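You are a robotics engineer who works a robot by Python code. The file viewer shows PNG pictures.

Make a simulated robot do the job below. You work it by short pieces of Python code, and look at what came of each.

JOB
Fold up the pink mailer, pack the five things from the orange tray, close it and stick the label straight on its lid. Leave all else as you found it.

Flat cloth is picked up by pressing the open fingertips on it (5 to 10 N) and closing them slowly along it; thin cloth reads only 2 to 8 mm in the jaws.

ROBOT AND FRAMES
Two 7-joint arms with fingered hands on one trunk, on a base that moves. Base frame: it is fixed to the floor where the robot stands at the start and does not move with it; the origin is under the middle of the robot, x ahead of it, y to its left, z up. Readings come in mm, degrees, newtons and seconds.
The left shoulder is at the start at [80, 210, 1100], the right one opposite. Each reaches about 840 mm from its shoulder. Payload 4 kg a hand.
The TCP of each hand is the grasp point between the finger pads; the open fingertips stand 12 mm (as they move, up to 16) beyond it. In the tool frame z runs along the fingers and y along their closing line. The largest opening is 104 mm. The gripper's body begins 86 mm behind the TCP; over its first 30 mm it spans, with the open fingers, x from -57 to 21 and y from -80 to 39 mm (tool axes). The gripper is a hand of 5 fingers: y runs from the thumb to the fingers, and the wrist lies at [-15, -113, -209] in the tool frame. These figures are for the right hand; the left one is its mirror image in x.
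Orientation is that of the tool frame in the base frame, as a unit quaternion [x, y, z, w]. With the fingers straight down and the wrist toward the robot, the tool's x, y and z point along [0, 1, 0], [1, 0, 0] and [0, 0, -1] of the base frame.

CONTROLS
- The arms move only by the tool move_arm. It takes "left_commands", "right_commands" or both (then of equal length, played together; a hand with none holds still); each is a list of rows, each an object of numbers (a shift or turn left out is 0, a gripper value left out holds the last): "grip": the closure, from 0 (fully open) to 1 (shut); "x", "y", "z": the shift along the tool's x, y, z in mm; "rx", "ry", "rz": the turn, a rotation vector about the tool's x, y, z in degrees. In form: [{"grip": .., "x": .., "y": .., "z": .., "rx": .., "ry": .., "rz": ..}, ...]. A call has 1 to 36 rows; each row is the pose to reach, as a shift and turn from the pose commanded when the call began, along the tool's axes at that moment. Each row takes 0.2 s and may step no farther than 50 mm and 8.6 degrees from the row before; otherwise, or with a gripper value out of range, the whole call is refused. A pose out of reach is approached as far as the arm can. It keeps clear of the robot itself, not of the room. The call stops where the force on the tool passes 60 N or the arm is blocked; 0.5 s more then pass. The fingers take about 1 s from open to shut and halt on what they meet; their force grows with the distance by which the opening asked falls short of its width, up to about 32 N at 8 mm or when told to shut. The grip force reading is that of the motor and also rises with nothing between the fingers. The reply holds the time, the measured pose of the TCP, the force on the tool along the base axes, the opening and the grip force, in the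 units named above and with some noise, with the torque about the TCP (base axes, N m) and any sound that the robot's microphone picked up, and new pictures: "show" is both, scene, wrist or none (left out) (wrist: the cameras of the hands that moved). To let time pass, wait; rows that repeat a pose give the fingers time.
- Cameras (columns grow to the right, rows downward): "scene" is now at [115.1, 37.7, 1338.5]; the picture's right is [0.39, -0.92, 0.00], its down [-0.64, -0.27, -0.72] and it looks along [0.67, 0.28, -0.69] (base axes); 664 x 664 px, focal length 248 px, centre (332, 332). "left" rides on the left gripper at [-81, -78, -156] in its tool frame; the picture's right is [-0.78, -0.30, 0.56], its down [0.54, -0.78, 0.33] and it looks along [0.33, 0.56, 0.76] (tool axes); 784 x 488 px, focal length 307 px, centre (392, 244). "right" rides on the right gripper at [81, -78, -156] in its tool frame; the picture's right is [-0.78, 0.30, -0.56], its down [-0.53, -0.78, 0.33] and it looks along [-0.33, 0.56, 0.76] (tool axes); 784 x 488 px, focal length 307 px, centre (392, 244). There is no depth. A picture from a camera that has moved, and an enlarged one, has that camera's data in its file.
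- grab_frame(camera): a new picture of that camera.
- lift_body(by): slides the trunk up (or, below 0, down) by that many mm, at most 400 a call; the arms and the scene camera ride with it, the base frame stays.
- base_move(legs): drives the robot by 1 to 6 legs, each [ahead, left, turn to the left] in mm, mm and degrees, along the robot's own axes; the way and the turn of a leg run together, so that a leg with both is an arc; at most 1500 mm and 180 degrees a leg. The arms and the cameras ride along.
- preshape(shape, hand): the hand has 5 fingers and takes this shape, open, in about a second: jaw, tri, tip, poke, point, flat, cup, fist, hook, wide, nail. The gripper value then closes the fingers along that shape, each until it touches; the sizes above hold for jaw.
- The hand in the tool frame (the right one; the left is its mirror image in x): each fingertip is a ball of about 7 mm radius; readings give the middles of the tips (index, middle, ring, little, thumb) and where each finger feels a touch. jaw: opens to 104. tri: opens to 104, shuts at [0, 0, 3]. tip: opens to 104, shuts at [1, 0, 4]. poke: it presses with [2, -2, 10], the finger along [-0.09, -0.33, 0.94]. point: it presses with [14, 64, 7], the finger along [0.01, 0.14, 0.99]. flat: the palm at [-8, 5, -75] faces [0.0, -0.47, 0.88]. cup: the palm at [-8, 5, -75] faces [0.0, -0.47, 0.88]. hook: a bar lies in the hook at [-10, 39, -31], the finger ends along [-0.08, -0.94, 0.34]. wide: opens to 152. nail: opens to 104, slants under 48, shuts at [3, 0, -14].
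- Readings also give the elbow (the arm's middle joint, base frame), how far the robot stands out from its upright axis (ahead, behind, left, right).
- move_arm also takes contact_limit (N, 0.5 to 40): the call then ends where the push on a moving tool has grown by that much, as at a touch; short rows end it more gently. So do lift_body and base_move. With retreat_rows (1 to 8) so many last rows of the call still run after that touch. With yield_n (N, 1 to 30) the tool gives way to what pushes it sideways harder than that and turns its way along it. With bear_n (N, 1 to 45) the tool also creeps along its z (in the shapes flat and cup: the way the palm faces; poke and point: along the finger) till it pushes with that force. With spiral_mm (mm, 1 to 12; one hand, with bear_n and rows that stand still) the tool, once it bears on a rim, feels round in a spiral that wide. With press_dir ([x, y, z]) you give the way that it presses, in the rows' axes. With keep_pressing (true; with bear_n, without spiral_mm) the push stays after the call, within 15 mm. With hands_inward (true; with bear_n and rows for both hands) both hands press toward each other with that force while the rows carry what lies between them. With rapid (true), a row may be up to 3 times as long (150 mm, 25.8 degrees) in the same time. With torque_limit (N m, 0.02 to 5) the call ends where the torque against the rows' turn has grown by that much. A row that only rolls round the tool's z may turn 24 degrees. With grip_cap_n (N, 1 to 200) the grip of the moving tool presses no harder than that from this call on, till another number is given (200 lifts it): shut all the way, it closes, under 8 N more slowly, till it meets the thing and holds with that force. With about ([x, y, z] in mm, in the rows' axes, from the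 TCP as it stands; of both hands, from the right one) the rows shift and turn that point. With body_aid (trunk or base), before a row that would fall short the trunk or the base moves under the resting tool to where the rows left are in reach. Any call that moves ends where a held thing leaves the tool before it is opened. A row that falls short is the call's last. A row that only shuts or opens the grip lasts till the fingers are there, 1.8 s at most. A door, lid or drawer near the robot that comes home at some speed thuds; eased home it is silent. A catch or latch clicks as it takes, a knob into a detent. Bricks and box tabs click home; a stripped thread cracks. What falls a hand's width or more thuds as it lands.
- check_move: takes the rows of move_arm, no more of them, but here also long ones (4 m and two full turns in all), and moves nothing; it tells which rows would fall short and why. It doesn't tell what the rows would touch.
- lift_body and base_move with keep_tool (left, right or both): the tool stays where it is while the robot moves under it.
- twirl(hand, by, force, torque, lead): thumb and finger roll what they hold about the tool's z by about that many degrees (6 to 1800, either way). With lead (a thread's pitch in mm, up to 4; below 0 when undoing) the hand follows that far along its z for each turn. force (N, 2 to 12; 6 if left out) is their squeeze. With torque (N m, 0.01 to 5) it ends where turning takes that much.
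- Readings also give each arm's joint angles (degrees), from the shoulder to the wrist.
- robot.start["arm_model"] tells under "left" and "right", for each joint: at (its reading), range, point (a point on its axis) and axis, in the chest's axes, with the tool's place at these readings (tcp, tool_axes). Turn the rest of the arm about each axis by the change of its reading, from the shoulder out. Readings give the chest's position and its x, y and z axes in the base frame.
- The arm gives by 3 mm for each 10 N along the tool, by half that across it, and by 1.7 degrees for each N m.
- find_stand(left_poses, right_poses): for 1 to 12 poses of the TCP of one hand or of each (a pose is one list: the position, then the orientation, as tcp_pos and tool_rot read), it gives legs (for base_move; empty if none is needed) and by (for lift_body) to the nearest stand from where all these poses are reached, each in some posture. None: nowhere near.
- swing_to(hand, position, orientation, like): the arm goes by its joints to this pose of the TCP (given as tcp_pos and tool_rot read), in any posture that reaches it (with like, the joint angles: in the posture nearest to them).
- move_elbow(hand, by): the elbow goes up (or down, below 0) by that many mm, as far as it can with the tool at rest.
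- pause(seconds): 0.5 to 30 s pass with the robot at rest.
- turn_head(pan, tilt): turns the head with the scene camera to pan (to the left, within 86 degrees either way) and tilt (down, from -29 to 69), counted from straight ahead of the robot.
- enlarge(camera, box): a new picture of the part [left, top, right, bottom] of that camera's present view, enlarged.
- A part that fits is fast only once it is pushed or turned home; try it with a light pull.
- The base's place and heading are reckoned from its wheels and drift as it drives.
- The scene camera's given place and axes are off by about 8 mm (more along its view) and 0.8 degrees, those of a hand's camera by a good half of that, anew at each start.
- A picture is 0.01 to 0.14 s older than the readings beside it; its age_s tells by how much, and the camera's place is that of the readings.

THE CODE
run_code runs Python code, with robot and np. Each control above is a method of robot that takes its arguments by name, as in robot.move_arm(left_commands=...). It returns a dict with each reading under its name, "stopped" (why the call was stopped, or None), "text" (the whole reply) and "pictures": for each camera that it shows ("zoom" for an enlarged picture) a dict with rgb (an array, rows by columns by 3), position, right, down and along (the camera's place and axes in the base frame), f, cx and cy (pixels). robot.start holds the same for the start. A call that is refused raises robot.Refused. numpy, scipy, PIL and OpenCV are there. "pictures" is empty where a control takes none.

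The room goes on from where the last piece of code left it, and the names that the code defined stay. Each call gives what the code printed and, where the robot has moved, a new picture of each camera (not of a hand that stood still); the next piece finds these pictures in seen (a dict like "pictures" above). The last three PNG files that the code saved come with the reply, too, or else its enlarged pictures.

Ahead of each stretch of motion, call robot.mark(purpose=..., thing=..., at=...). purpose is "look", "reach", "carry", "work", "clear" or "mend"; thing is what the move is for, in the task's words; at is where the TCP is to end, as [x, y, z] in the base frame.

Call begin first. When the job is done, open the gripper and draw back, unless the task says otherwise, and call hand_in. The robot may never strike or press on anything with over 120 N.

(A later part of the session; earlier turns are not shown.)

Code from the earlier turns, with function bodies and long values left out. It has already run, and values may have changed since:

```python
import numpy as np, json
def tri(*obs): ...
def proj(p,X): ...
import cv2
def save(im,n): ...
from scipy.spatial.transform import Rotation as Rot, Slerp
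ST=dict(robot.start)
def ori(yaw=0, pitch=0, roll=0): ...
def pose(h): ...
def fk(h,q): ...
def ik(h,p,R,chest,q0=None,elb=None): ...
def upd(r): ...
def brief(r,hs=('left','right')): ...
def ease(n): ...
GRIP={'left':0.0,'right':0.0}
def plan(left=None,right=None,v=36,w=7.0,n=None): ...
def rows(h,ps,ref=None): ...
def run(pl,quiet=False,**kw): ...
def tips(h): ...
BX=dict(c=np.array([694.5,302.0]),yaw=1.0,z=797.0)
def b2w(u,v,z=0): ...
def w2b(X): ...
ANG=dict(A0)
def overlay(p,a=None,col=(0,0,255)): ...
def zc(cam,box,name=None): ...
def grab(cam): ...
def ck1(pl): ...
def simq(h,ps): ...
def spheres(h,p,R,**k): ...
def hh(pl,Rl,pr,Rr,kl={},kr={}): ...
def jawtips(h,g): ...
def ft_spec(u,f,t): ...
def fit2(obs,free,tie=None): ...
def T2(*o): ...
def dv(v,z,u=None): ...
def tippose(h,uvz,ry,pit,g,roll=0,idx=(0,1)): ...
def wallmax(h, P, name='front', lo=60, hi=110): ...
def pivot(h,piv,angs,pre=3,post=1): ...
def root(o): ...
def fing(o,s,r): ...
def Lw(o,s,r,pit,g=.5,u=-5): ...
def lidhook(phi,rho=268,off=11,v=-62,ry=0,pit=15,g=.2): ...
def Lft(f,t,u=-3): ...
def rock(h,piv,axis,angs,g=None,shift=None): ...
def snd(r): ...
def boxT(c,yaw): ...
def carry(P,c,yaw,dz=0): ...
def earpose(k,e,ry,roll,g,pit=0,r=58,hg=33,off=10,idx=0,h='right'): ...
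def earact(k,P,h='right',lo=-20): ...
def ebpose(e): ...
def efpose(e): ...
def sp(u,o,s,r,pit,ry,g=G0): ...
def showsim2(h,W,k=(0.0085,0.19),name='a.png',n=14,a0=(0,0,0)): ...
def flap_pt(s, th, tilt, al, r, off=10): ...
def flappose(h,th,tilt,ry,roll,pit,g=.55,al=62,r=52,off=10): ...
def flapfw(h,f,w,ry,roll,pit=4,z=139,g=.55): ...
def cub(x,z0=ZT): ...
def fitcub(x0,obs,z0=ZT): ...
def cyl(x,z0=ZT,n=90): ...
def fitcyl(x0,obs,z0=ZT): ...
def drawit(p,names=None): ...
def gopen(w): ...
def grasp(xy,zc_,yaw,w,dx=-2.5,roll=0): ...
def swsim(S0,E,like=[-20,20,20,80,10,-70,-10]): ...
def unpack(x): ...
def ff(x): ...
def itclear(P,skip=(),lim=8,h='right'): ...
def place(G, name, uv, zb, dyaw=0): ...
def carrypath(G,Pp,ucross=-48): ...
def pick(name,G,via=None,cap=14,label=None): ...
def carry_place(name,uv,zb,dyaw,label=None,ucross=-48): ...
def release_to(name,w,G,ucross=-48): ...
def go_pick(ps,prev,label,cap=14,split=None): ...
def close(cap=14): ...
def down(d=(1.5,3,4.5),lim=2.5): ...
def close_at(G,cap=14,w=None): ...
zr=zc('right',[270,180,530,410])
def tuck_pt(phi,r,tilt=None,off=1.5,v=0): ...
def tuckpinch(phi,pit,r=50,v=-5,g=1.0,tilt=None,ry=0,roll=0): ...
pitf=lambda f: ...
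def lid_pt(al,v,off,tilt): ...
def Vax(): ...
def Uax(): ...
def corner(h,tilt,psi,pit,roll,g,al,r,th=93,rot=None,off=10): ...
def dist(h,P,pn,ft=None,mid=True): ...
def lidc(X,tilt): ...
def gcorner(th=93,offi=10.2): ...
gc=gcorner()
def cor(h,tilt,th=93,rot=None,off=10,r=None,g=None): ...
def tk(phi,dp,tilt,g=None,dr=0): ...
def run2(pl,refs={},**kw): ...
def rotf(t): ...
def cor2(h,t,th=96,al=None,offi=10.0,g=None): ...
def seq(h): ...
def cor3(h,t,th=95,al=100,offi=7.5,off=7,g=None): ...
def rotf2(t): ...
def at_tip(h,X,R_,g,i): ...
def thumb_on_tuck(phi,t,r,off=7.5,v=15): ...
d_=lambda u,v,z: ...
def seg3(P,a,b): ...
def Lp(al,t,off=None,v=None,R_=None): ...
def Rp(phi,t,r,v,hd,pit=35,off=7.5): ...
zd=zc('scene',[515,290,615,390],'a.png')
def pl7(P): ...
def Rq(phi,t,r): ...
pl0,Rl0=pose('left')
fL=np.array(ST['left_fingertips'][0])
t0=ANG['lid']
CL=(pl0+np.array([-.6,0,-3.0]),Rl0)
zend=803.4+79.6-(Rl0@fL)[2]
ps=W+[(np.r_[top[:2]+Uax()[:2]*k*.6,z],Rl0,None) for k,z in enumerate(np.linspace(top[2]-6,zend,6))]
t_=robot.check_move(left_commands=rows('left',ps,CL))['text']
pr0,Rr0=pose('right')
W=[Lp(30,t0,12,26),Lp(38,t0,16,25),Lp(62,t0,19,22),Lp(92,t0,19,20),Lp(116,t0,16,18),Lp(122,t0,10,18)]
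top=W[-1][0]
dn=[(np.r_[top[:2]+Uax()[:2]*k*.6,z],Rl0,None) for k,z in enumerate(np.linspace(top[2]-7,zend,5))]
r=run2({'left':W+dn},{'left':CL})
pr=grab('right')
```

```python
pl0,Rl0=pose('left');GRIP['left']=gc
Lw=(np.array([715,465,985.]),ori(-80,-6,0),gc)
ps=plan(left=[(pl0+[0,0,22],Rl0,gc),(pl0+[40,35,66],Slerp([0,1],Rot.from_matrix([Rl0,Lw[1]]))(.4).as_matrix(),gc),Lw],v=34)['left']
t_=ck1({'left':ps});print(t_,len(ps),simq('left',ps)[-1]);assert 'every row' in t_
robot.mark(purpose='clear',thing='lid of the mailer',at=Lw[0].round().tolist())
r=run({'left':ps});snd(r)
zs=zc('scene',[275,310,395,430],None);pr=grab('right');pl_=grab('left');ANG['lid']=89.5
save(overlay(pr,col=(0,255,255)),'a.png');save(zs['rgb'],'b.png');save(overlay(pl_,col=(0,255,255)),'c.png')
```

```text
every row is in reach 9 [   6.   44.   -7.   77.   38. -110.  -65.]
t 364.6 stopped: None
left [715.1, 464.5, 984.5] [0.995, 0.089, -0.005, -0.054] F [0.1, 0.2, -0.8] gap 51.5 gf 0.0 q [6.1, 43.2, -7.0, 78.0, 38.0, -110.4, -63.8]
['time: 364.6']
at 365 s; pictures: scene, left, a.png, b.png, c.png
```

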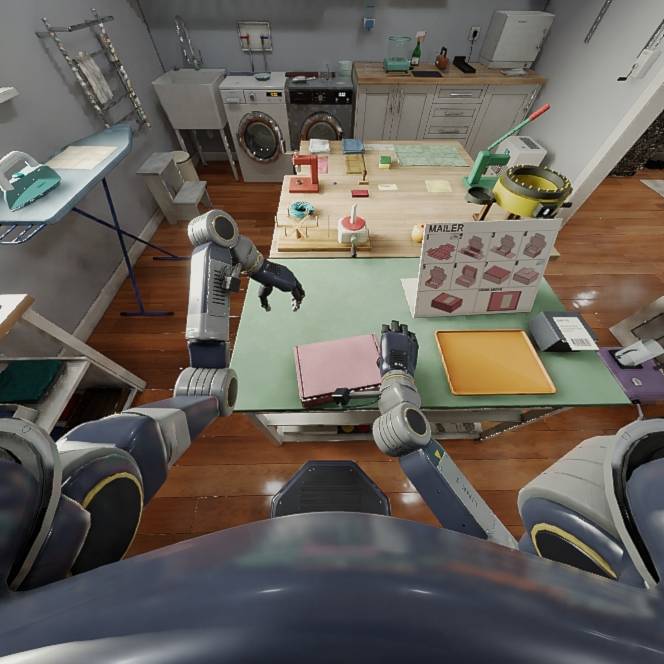

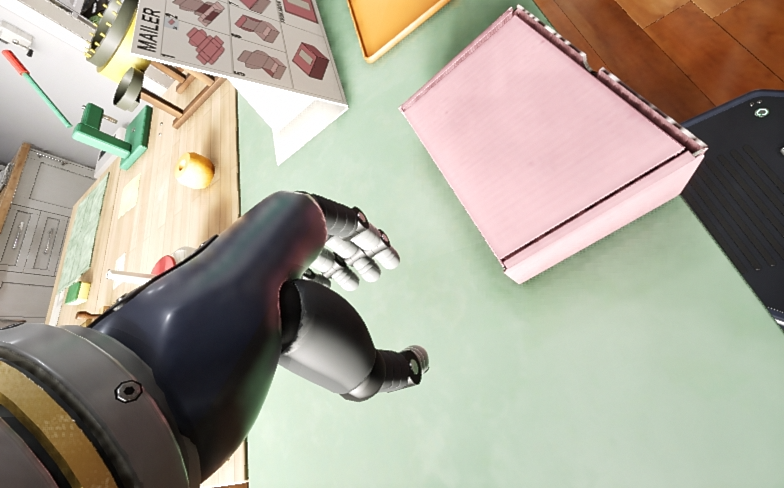

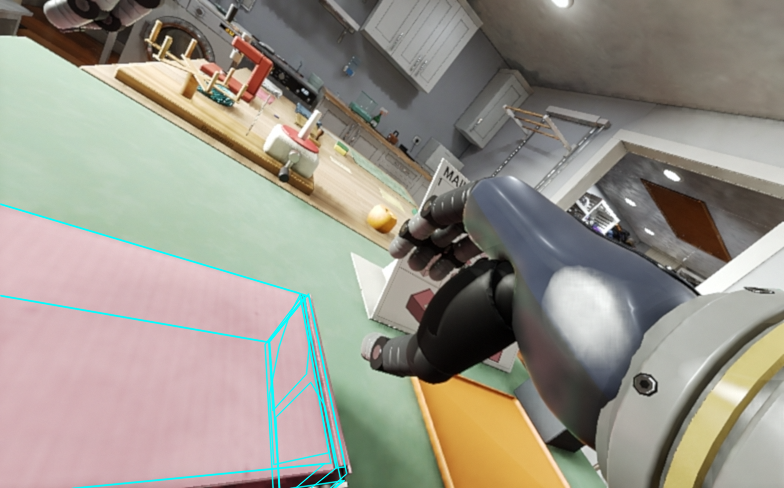

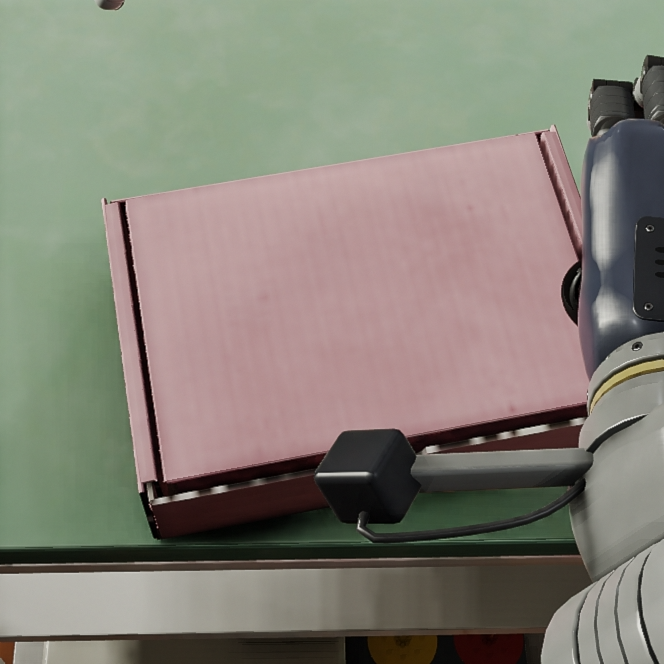

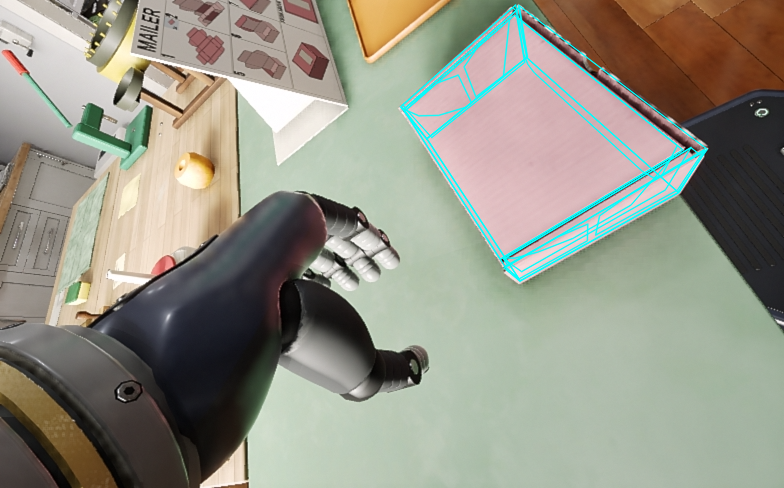

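```python
ZD0=zd
robot.mark(purpose='reach',thing='label',at=[504,-145,974])
r=upd(robot.base_move(legs=[[-100,-350,0]]));print(r['text'][:1500])
```

```text
time: 367.4
left_tcp_pos: [613.5, 118.4, 984.6]
left_tool_rot: [0.995, 0.086, -0.003, -0.054]
left_force: [0.2, -0.5, -0.3]
left_ft_torque: [0.02, -0.02, 0.06]
left_finger_gap: 51.5
left_grasp_force: 0.0
left_shape: jaw
left_fingertips: [[-6.1, 33.3, 3.9], [12.0, 32.8, 3.5], [27.9, 34.0, -0.5], [42.2, 35.7, -12.0], [-0.3, -33.9, 3.2]]
left_joint angles: [6.0, 43.2, -7.0, 78.1, 38.0, -110.4, -63.8]
left_elbow: [361.1, 220.2, 1033.6]
right_tcp_pos: [502.6, -141.2, 973.2]
right_tool_rot: [0.722, 0.618, 0.201, 0.238]
right_force: [0.3, 0.5, 0.4]
right_ft_torque: [-0.02, 0.01, 0.01]
right_finger_gap: 51.3
right_grasp_force: 0.0
right_shape: jaw
right_fingertips: [[5.5, 32.5, 4.0], [-10.9, 33.3, 3.4], [-27.2, 33.1, -0.4], [-42.8, 35.8, -12.4], [0.3, -34.3, 3.4]]
right_joint angles: [-26.9, -24.7, -10.5, 124.8, -63.4, -51.7, 61.2]
right_elbow: [47.2, -289.3, 1001.6]
trunk travel left (down, up): [-642.0, 198.0]
robot x, y, heading: [94.3, -17.1, 0.0]
stands out: [586.0, 270.0, 280.0, 347.0]
chest position: [95.2, -12.9, 1267.6]
chest axes: [[1.0, 0.0, -0.0016], [0.0, 1.0, 0.0008], [0.0016, -0.0008, 1.0]]
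head pan, tilt: [0.0, 55.9]
at 367 s; pictures: scene, right, left
```

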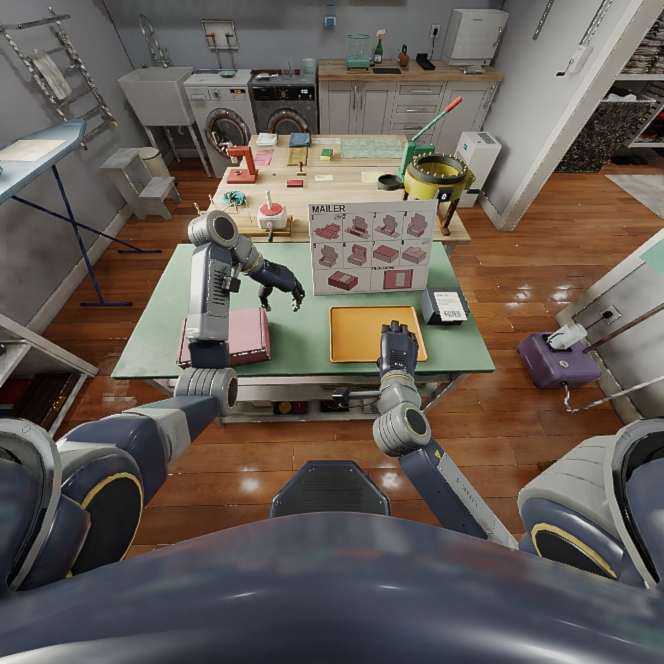

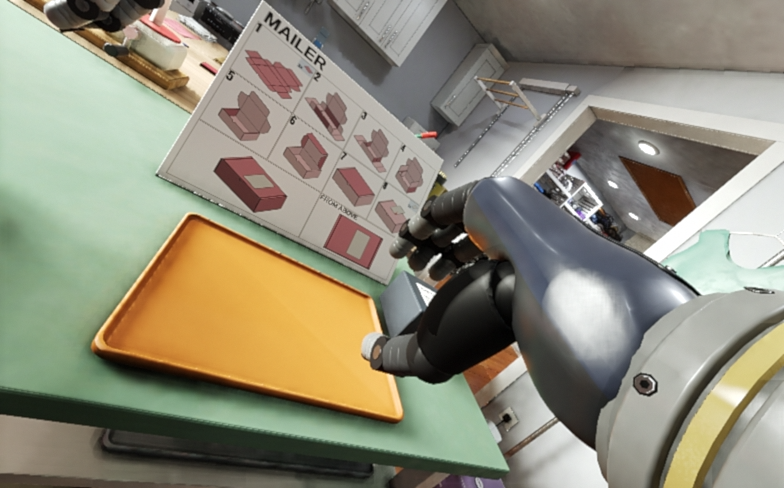

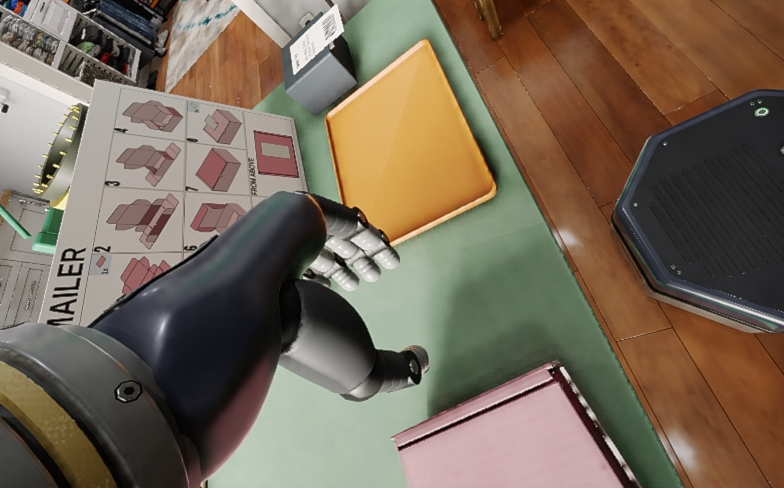

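```python
zd=zc('scene',[410,270,480,340],'a.png');zl=zc('left',[250,0,400,120],'b.png')
zk=zc('left',[235,115,315,205],'c.png')
```

```text
at 367 s; pictures: a.png, b.png, c.png
```

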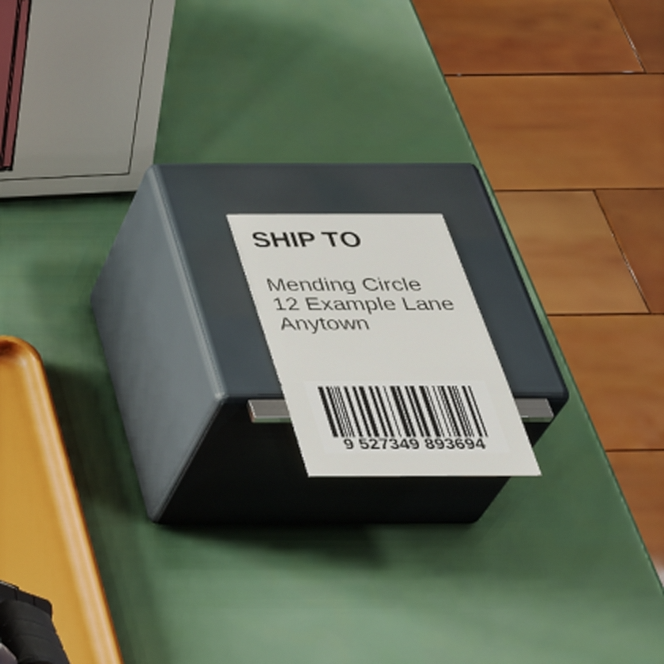

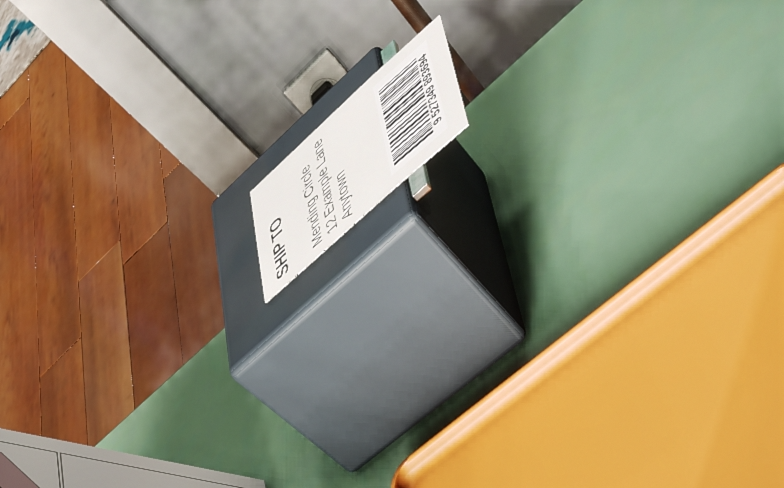

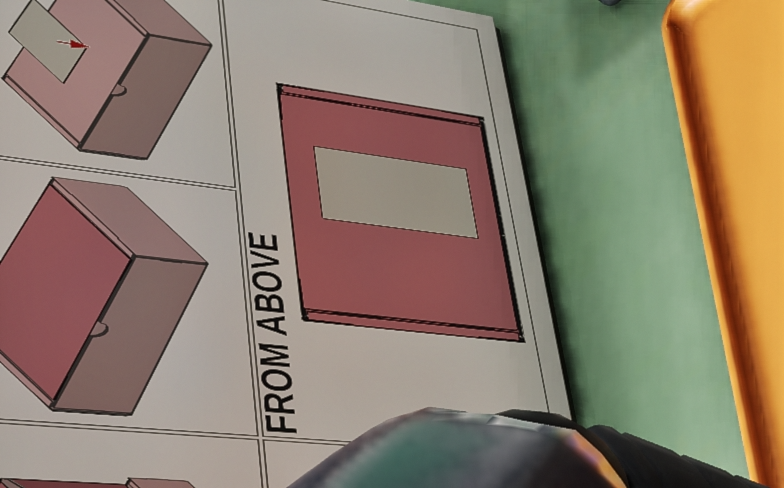

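```python
A=[(226.5,214),(442,214),(541,475),(308.5,476)];B=[(264,302),(250.5,190),(440.5,16),(469,124)]
LB=[]
for a,b in zip(A,B): x,e_=tri((zd,*a),(zl,*b));LB.append(x);print(x,e_)
LB=np.array(LB);print([round(np.linalg.norm(LB[i]-LB[(i+1)%4]),1) for i in range(4)])
print('strip',tri((zd,253,417),(zl,430,186)),'disp top',tri((zd,222,397),(zl,412,214)),'bottom',tri((zd,156,521),(zl,524,336)))
# rectify the card's top view: outer corners of the box (back-left, back-right, front-right, front-left)
src=np.float32([(304,320),(277.5,84),(483,118),(524,342)]);S_=3
dst=np.float32([(0,0),(241,0),(241,160),(0,160)])*S_+60
Hm=cv2.getPerspectiveTransform(src,dst);im=cv2.warpPerspective(zk['rgb'],Hm,(241*S_+120,160*S_+120));save(im,'a.png')
q=cv2.perspectiveTransform(np.float32([[(323,218),(314.5,147),(466,169),(478,238)]]),Hm)[0];print(((q-60)/S_).round(1),((q-60)/S_).mean(0))
zk2=zc('scene',[375,262,420,297],'b.png')
```

```text
[ 767.8 -356.1  877.8] [1.4, 1.4]
[ 767.3 -432.   878.2] [1.2, 1.2]
[ 654.7 -433.7  876. ] [1.1, 1.1]
[ 653.8 -357.1  876.5] [1.1, 1.1]
[np.float64(75.9), np.float64(112.6), np.float64(76.6), np.float64(114.0)]
strip (array([ 678.2, -345. ,  875.4]), [0.5, 0.5]) disp top (array([ 687.9, -337. ,  875.5]), [1.5, 1.5]) bottom (array([ 688. , -338.4,  802.8]), [1.2, 1.2])
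[[103.5  22. ]
 [177.6  22.1]
 [178.3 138.2]
 [103.6 138.2]] [140.74454  80.09645]
at 367 s; pictures: a.png, b.png
```

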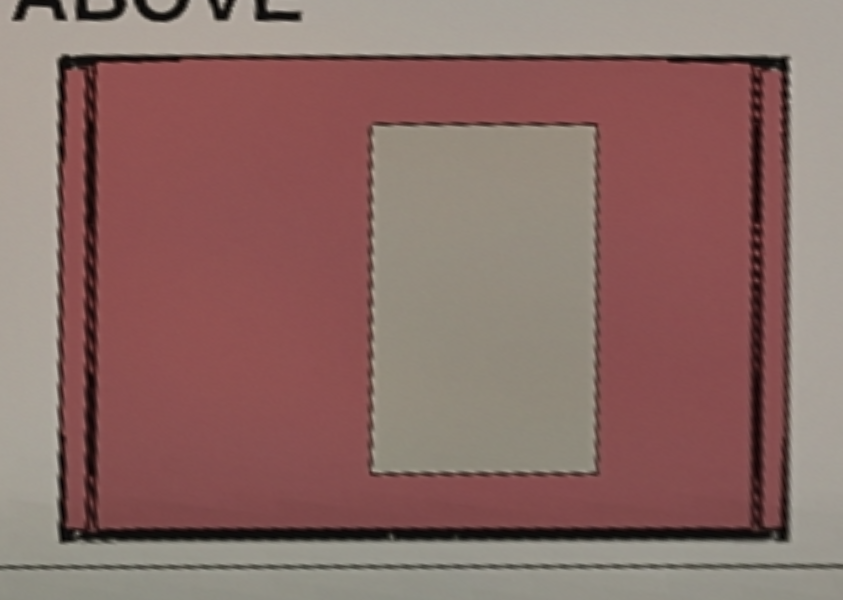

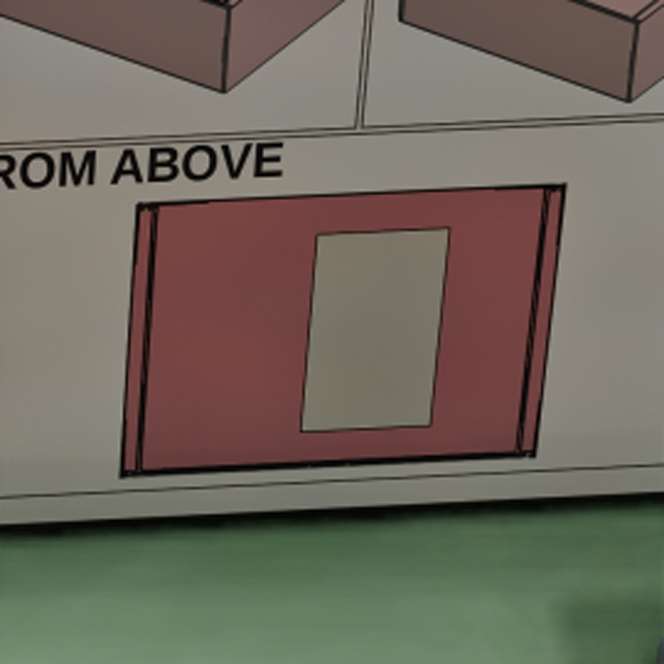

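```python
def simq2(h,q,ps,ch=None):
    old=ST[h+'_joint angles'],ST['chest position'];ST[h+'_joint angles']=list(q)
    if ch is not None: ST['chest position']=list(ch)
    try: return simq(h,ps)
    finally: ST[h+'_joint angles'],ST['chest position']=old
PRE=(np.array([598,-390,893.]),ori(0.5,70,0))
ch=np.array(ST['chest position'])
for q0 in ([10,10,10,70,-20,55,20],[0,15,20,70,-40,55,40],[20,10,-10,70,0,55,0],[-10,20,40,70,-60,55,60]):
    q=simq2('right',q0,[PRE]*6)[-1];P,Rr_,E=fk('right',q);print(q,(P+ch).round(),np.round(E+ch) if np.ndim(E)==1 else np.round(np.array(E)[3]+ch))
```

```text
[ 25.   1.  20.  64. -51.  61.  47.] [ 598. -394.  895.] [ 165. -212.  967.]
[ 10.   1.  35.  64. -51.  61.  47.] [ 599. -392.  895.] [ 165. -211.  967.]
[ 42.   1.   3.  64. -51.  61.  47.] [ 597. -396.  894.] [ 164. -214.  967.]
[ -9.   1.  54.  64. -52.  61.  47.] [ 599. -388.  891.] [ 165. -209.  967.]
at 367 s; pictures: none, as the robot has not moved
```

```python
qa=np.array(ST['right_joint angles']);qb=simq2('right',[5,5,35,66,-51,60,47],[PRE]*8)[-1];print(qb)
def boxd(P,lo,hi):
    e=np.maximum(np.array(lo)-P,P-np.array(hi));return np.linalg.norm(np.maximum(e,0),axis=1)+np.minimum(e.max(1),0)
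OB={'table':([503,-515,740],[1130,650,800.4]),'tray':([544,-308,800],[759,-11,817]),'disp':([686,-455,800],[793,-337,875.5]),'strip':([678,-447,872],[688,-345,875.5])}
def envc(p,R_,g,h='right',lim=25):
    N,P,Rd=spheres(h,p,R_,ft=jawtips(h,g));o=[]
    for k,(lo,hi) in OB.items():
        d=boxd(P,lo,hi)-Rd
        if d.min()<lim: o.append((k,N[d.argmin()],int(d.min())))
    return o
for s in np.linspace(0,1,11):
    P,Rr_,E=fk('right',qa+(qb-qa)*s);print((P+ch).round(),(E[3]+ch).round(),envc(P+ch,Rr_,.5))
GL=(np.array([663.5,-390,876.]),ori(.5,70,0));print(envc(*GL,.7),envc(*GL,1))
print(simq2('right',qb,[GL,(GL[0]+[-30,0,70],ori(.5,66,0))]))
# placing, with the base back at y=290
PLc=(b2w(-44,-15,120),ori(BX['yaw'],62,0));print(simq2('right',qb,[(GL[0]+[-60,0,100],ori(3,64,0)),(np.array([590,-250,975.]),ori(6,62,0))]+[(np.array([580,y,970.]),ori(10,62,0)) for y in(-180,-100,-30)]+[(PLc[0]-[0,310,0],PLc[1])]*2))
```

```text
[  7.   1.  37.  64. -51.  61.  47.]
[ 501. -143.  977.] [  48. -292. 1003.] []
[ 535. -150.  963.] [  54. -279.  997.] []
[ 565. -164.  948.] [  62. -266.  991.] []
[ 591. -184.  932.] [  71. -254.  986.] []
[ 611. -208.  918.] [  82. -243.  982.] []
[ 625. -236.  905.] [  94. -234.  978.] []
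[ 633. -266.  895.] [ 107. -226.  974.] []
[ 634. -297.  889.] [ 120. -220.  972.] []
[ 629. -328.  887.] [ 135. -215.  969.] []
[ 618. -357.  889.] [ 150. -212.  968.] []
[ 602. -385.  895.] [ 165. -211.  967.] []
[('disp', 't0', 15), ('strip', 't0', 13)] [('disp', 't1', 10), ('strip', 't1', 2)]
[[ 10.  14.  39.  49. -57.  62.  42.]
 [  2.   2.  39.  77. -62.  48.  61.]]
[[  4.  -2.  39.  87. -70.  49.  74.]
 [ -3. -18.  16. 101. -46.  25.  51.]
 [  3. -21.   1. 102. -37.  22.  37.]
 [ 22. -22. -28. 100. -22.  19.  12.]
 [ 41. -26. -52.  96. -15.  20.  -6.]
 [ 38. -26. -48.  87. -15.  29.  -5.]
 [ 38. -26. -48.  87. -15.  29.  -5.]]
at 367 s; pictures: none, as the robot has not moved
```

```python
robot.mark(purpose='reach',thing='label',at=PRE[0].round().tolist())
r=upd(robot.swing_to(hand='right',position=[float(x) for x in PRE[0]],orientation=[float(x) for x in Rot.from_matrix(PRE[1]).as_quat()],like=[float(x) for x in qb]));brief(r,['right']);snd(r)
pr=grab('right');zd=zc('scene',[410,270,490,350],None);zl=zc('left',[250,0,420,120],None)
def drawlab(p,L4,col=(0,255,255)):
    im=np.ascontiguousarray(p['rgb']).copy();uv=np.array([proj(p,x) for x in L4])-.5;cv2.polylines(im,[(uv*16).astype(np.int32)],True,col,1,cv2.LINE_AA,4);return im
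zr=zc('right',[300,130,520,330],None);save(drawlab(zr,LB),'a.png');save(zr['rgb'],'b.png')
```

```text
Traceback (most recent call last):
  File "code229", line 2, in <module>
    r=upd(robot.swing_to(hand='right',position=[float(x) for x in PRE[0]],orientation=[float(x) for x in Rot.from_matrix(PRE[1]).as_quat()],like=[float(x) for x in qb]));brief(r,['right']);snd(r)
          ~~~~~~~~~~~~~~^^^^^^^^^^^^^^^^^^^^^^^^^^^^^^^^^^^^^^^^^^^^^^^^^^^^^^^^^^^^^^^^^^^^^^^^^^^^^^^^^^^^^^^^^^^^^^^^^^^^^^^^^^^^^^^^^^^^^^^^^^^^^^^^^^^^^^^^^^^^^^^^
Refused: it found no way there; nothing moved
at 367 s; pictures: scene
```

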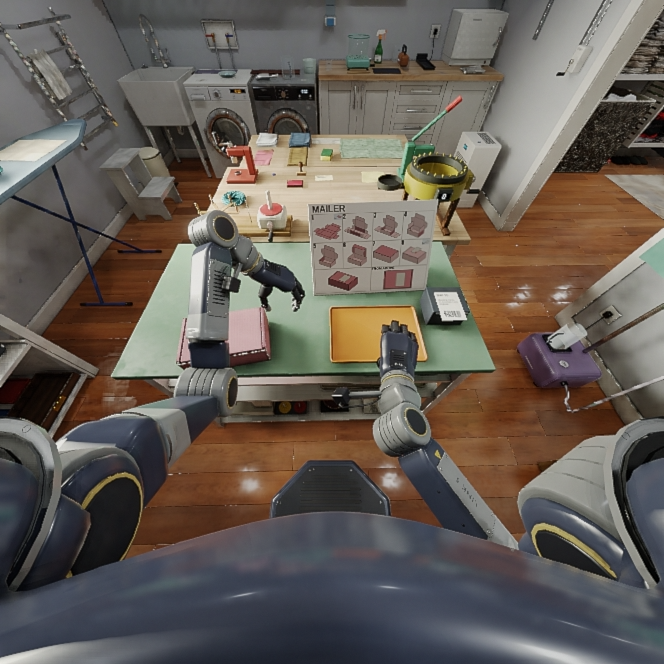

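```python
pr0,Rr0=pose('right');P0_,R0_,_=fk('right',qa);P1_,R1_,_=fk('right',qb)
def jpath(s):
    P,Rr_,E=fk('right',qa+(qb-qa)*s)
    dp=(pr0-P0_-ch)*(1-s)+(PRE[0]-P1_-ch)*s
    dr=Rot.from_matrix(Rr0@R0_.T).as_rotvec()*(1-s)+Rot.from_matrix(PRE[1]@R1_.T).as_rotvec()*s
    return (P+ch+dp,Rot.from_rotvec(dr).as_matrix()@Rr_,None)
ps=[jpath(s) for s in ease(14)]
r=robot.check_move(right_commands=rows('right',ps));print(r['text'])
print(simq('right',ps))
q=[pose('right')]+ps;print([(round(np.linalg.norm(a[0]-b[0])),round(np.degrees(Rot.from_matrix(a[1]@b[1].T).magnitude()),1)) for a,b in zip(q,q[1:])])
r=robot.check_move(right_commands=rows('right',ps+[(GL[0],GL[1],None)]));print(r['text'])
```

```text
every row is in reach
right fingertips at the last pose, as now bent (base frame): [[613.0, -383.0, 924.0], [613.0, -400.0, 924.0], [609.0, -417.0, 926.0], [599.0, -432.0, 933.0], [589.0, -389.0, 862.0]]
[[-27. -23.  -9. 122. -63. -49.  61.]
 [-26. -22.  -5. 119. -62. -43.  61.]
 [-25. -20.   1. 114. -62. -34.  60.]
 [-24. -18.   6. 109. -61. -25.  60.]
 [-23. -16.  11. 104. -62. -16.  61.]
 [-19. -14.  14.  99. -66.  -6.  64.]
 [ -5. -12.  10.  94. -64.   5.  60.]
 [  1. -10.  10.  89. -60.  15.  56.]
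 [  4.  -8.  14.  85. -58.  24.  53.]
 [  7.  -6.  17.  80. -56.  33.  52.]
 [ 10.  -4.  21.  75. -55.  42.  50.]
 [ 13.  -2.  24.  70. -53.  51.  49.]
 [ 16.  -0.  27.  66. -52.  58.  48.]
 [ 17.   1.  28.  64. -51.  61.  47.]]
[(11, np.float64(1.4)), (23, np.float64(2.7)), (30, np.float64(3.2)), (29, np.float64(2.7)), (29, np.float64(2.4)), (28, np.float64(2.2)), (28, np.float64(2.2)), (27, np.float64(2.4)), (26, np.float64(2.8)), (26, np.float64(3.4)), (26, np.float64(4.0)), (27, np.float64(4.6)), (21, np.float64(3.9)), (10, np.float64(1.9))]
every row is in reach
right fingertips at the last pose, as now bent (base frame): [[678.0, -383.0, 908.0], [678.0, -400.0, 908.0], [675.0, -417.0, 909.0], [665.0, -432.0, 916.0], [654.0, -389.0, 845.0]]
at 367 s; pictures: scene
```

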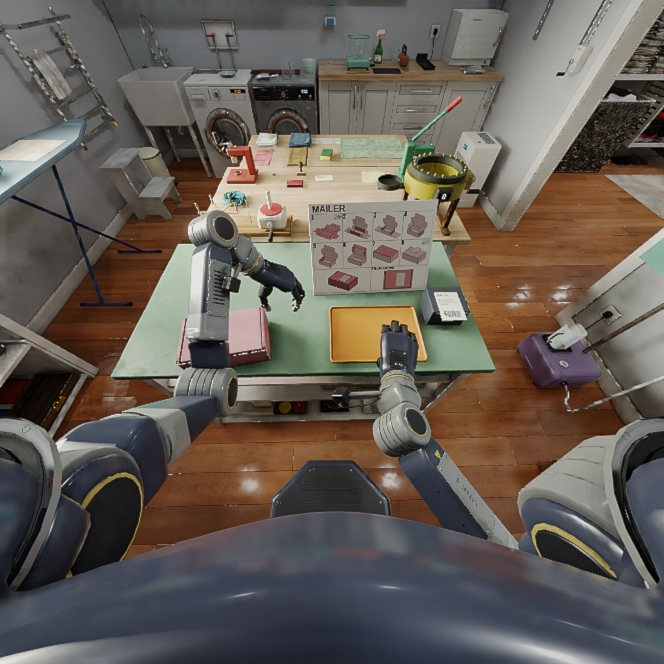

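```python
PRE=(np.array([620,-390,884.]),ori(0.5,70,0));qb=simq2('right',[8,5,35,62,-51,60,47],[PRE]*8)[-1]
q_,_=ik('right',PRE[0],PRE[1],ch,q0=qb);qb=q_.astype(float);P1_,R1_,_=fk('right',qb)
ps=[jpath(s) for s in ease(13)]
t_=ck1({'right':ps});print(t_,simq('right',ps)[[4,5,6,7,-1]]);print([a[0].round().tolist() for a in ps]);bad=[envc(a[0],a[1],.5,lim=15) for a in ps];print(bad)
assert 'every row' in t_ and not any(bad)
robot.mark(purpose='reach',thing='label',at=PRE[0].round().tolist())
r=run({'right':ps});snd(r)
pr=grab('right');zd=zc('scene',[410,270,490,350],None);zl=zc('left',[250,0,420,120],None)
def drawlab(p,L4,col=(0,255,255)):
    im=np.ascontiguousarray(p['rgb']).copy();uv=np.array([proj(p,x) for x in L4])-.5;cv2.polylines(im,[(uv*16).astype(np.int32)],True,col,1,cv2.LINE_AA,4);return im
zr=zc('right',[280,150,520,380],None);save(drawlab(zr,LB),'a.png');save(zr['rgb'],'b.png');save(zl['rgb'],'c.png')
```

```text
every row is in reach [[-22. -14.  13. 100. -63. -12.  60.]
 [-13. -11.  13.  94. -67.  -1.  63.]
 [ -2.  -8.  11.  88. -60.  11.  54.]
 [  2.  -5.  14.  83. -58.  21.  52.]
 [ 16.   5.  29.  59. -52.  61.  45.]]
[[514.0, -143.0, 969.0], [538.0, -149.0, 959.0], [567.0, -162.0, 944.0], [593.0, -179.0, 929.0], [614.0, -201.0, 914.0], [630.0, -226.0, 901.0], [641.0, -253.0, 890.0], [646.0, -281.0, 881.0], [647.0, -310.0, 876.0], [643.0, -337.0, 875.0], [634.0, -363.0, 877.0], [625.0, -382.0, 881.0], [620.0, -390.0, 884.0]]
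[[], [], [], [], [], [], [], [], [], [], [], [], []]
t 371.0 stopped: None
right [620.9, -388.2, 886.0] [0.576, 0.584, 0.405, 0.404] F [0.6, -1.3, 0.5] gap 51.5 gf 0.1 q [12.2, 4.3, 32.5, 60.5, -52.5, 60.6, 45.7]
['time: 371.0']
at 371 s; pictures: scene, right, a.png, b.png, c.png
```

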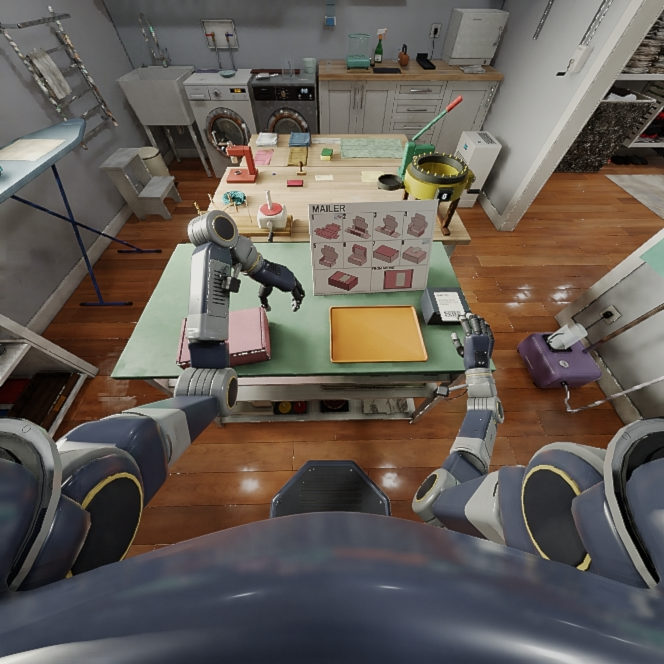

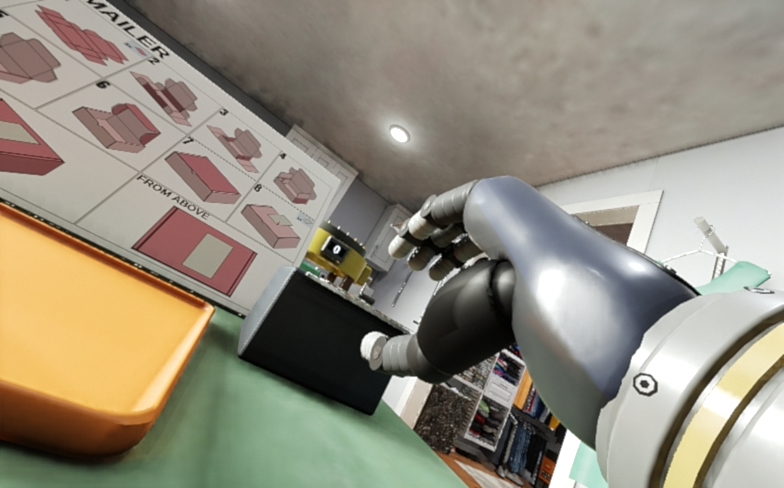

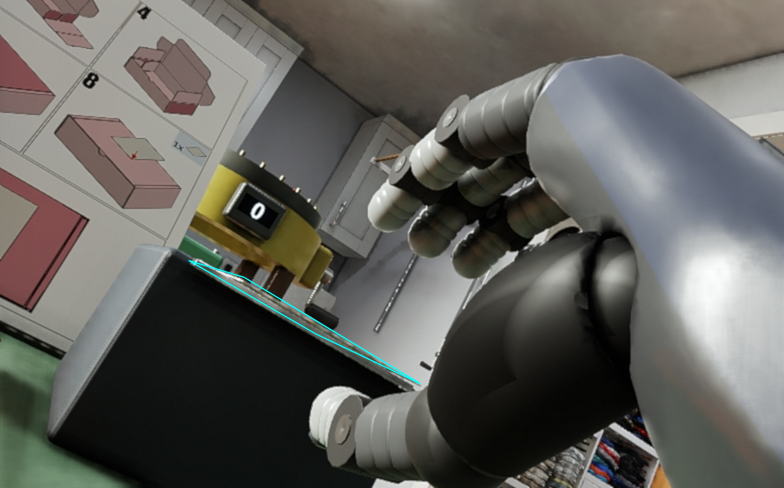

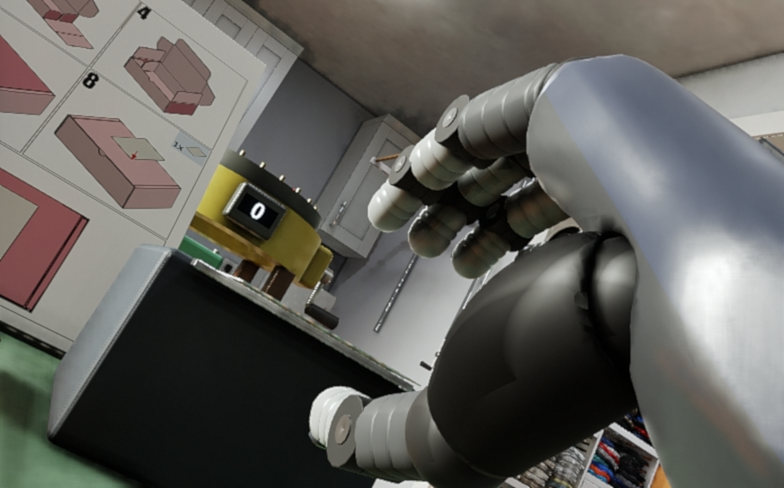

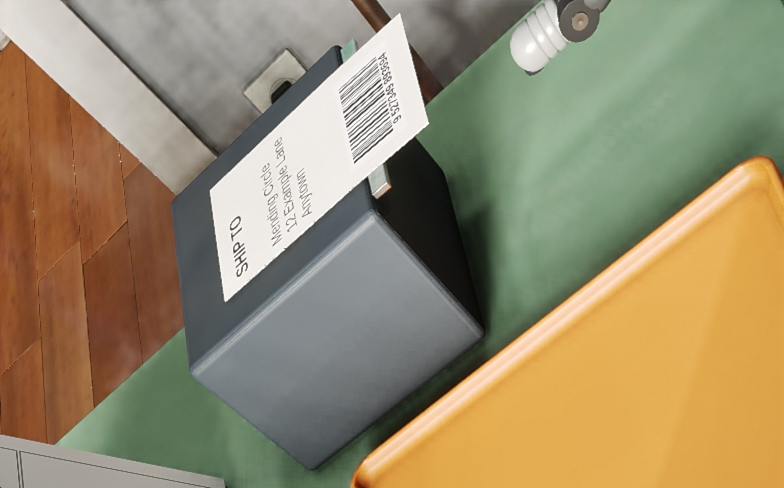

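```python
T=tips('right');print(T.round(1));print('thumb in left zoom',proj(zl,T[4]),'index in scene zoom',proj(zd,T[0]))
z3=zc('right',[315,265,425,340],None);save(np.vstack([z3['rgb'],drawlab(z3,LB)]),'a.png')
im=drawlab(zd,LB)
for t in T: cv2.circle(im,tuple(int(x) for x in proj(zd,t)),18,(255,0,0),1)
save(im,'b.png')
```

```text
[[ 635.8 -382.4  915.1]
 [ 635.7 -398.8  916.1]
 [ 632.2 -415.1  917.3]
 [ 622.1 -430.8  924.1]
 [ 612.2 -388.2  852.6]]
thumb in left zoom [535.16338656  54.73788311] index in scene zoom [398.6798894  390.12362736]
at 371 s; pictures: a.png, b.png
```

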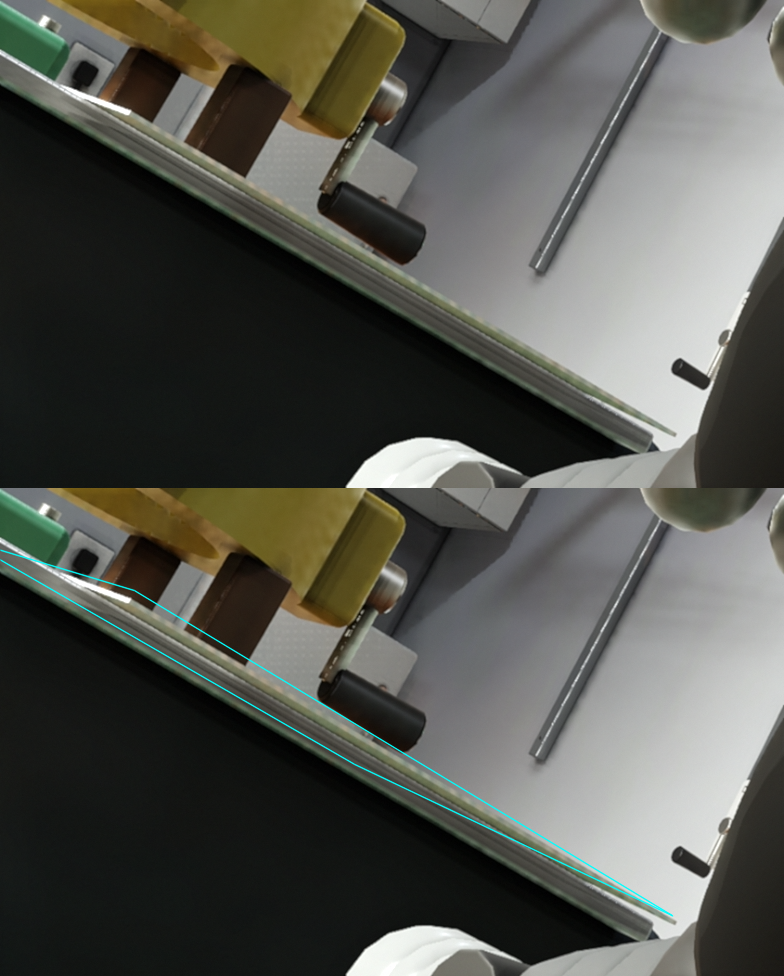

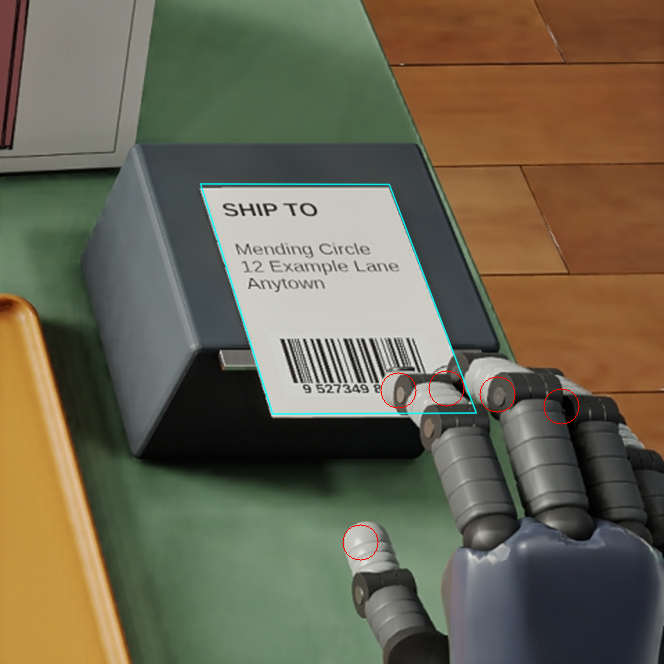

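```python
pr0,Rr0=pose('right');RG=ori(0.6,71,0);GL=(np.array([662.3,-389.5,878.0]),RG)
GRIP['right']=.5
ps=plan(right=[((pr0+GL[0])/2+[0,0,-1.5],RG,.6),(GL[0],RG,.72)],n=5)['right']+[(GL[0],RG,1.0)]
t_=ck1({'right':ps});print(t_);assert 'every row' in t_
robot.mark(purpose='reach',thing='label',at=GL[0].round().tolist())
r=run({'right':ps},grip_cap_n=10);snd(r);print(r['right_fingertips'])
pr=grab('right');zd=zc('scene',[410,270,490,350],'a.png');zl=zc('left',[250,0,420,120],'b.png');zr=zc('right',[290,220,470,360],'c.png')
```

```text
every row is in reach
t 374.5 stopped: None
right [662.3, -390.1, 878.7] [0.572, 0.577, 0.414, 0.41] F [0.7, -0.4, 1.8] gap 0.0 gf 9.6 q [14.3, 13.3, 32.4, 48.5, -54.0, 63.4, 40.9]
  >> right_touch: [[5.7, 0.6, 4.5], [-10.6, 1.5, 5.5], [-28.4, -0.3, 2.5], -, [0.3, -0.6, 0.8]]
['time: 374.5']
[[4.4, 5.0, 3.5], [-11.1, 6.1, 3.7], [-28.0, 3.9, 0.3], [-41.9, 4.5, -11.8], [0.0, -5.9, 3.3]]
at 375 s; pictures: scene, right, a.png, b.png, c.png
```

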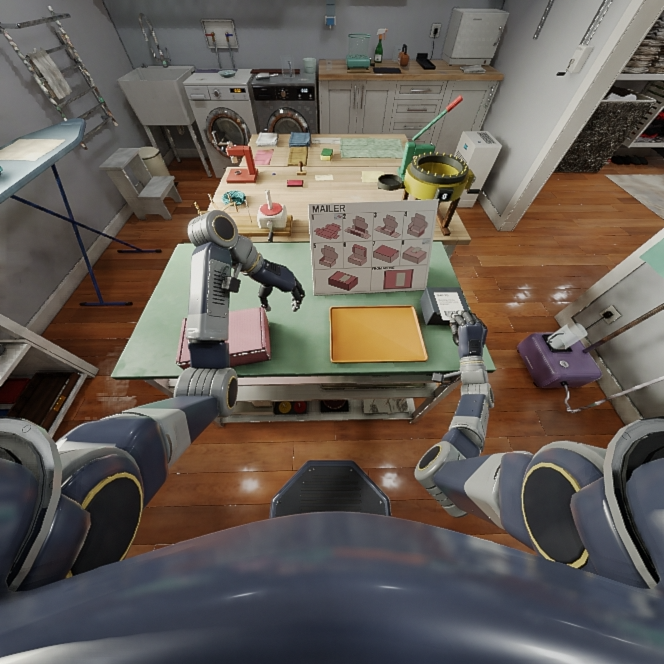

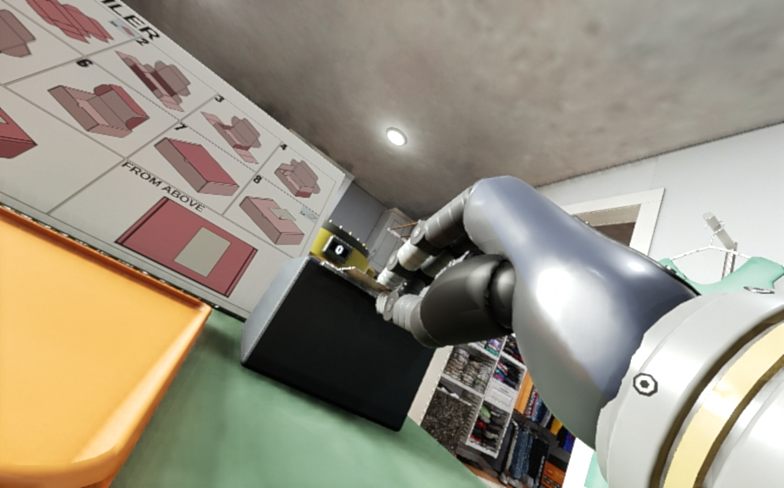

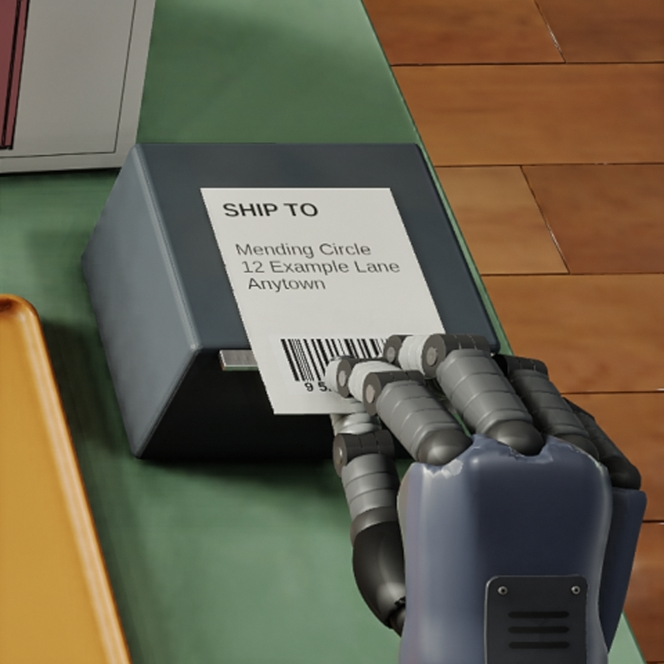

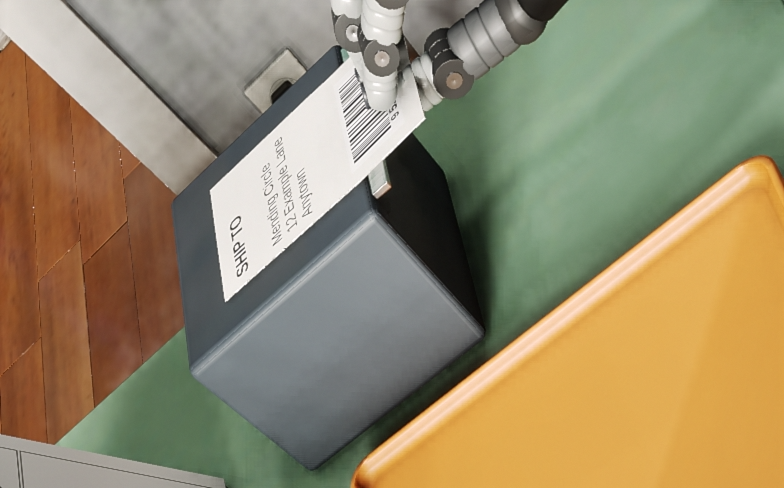

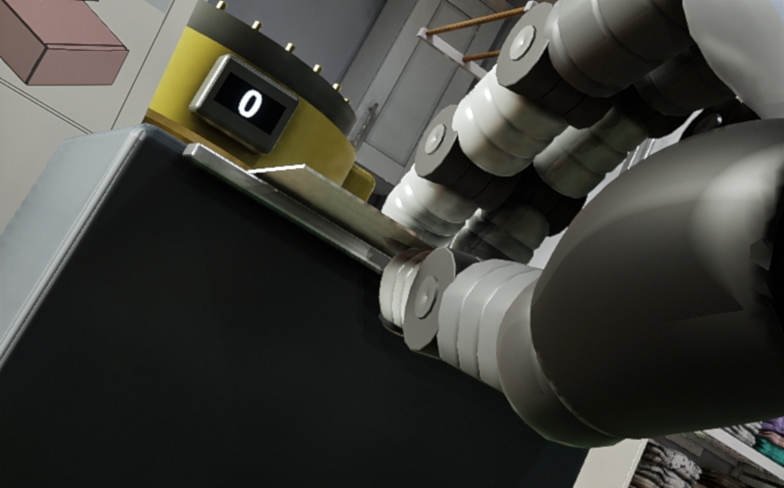

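```python
pr0,Rr0=pose('right')
ps=[(pr0+[dx,0,dz],Rr0,None) for dx,dz in [(0,6),(1,15),(3,26),(5,38),(6,50),(4,62)]]
robot.mark(purpose='carry',thing='label',at=ps[-1][0].round().tolist())
r=run({'right':ps},contact_limit=7);snd(r);print(r['right_fingertips'])
pr=grab('right');zd=zc('scene',[410,260,490,340],'a.png');pl_=grab('left');save(pl_['rgb'],'b.png')
```

```text
t 377.5 stopped: None
right [665.0, -389.4, 939.6] [0.572, 0.577, 0.415, 0.409] F [-1.1, -0.1, -0.5] gap 0.3 gf 10.4 q [11.6, 8.9, 29.7, 65.6, -54.9, 52.8, 51.2]
  >> right_touch: [[5.9, 2.1, 2.8], [-10.4, 1.4, 3.0], -, -, [-0.1, 1.2, 1.5]]
['time: 377.5']
[[6.1, 6.3, 3.1], [-11.1, 6.1, 3.7], [-27.4, 3.3, -1.0], [-41.9, 4.5, -11.8], [0.6, -4.5, 1.8]]
at 378 s; pictures: scene, right, a.png, b.png
```

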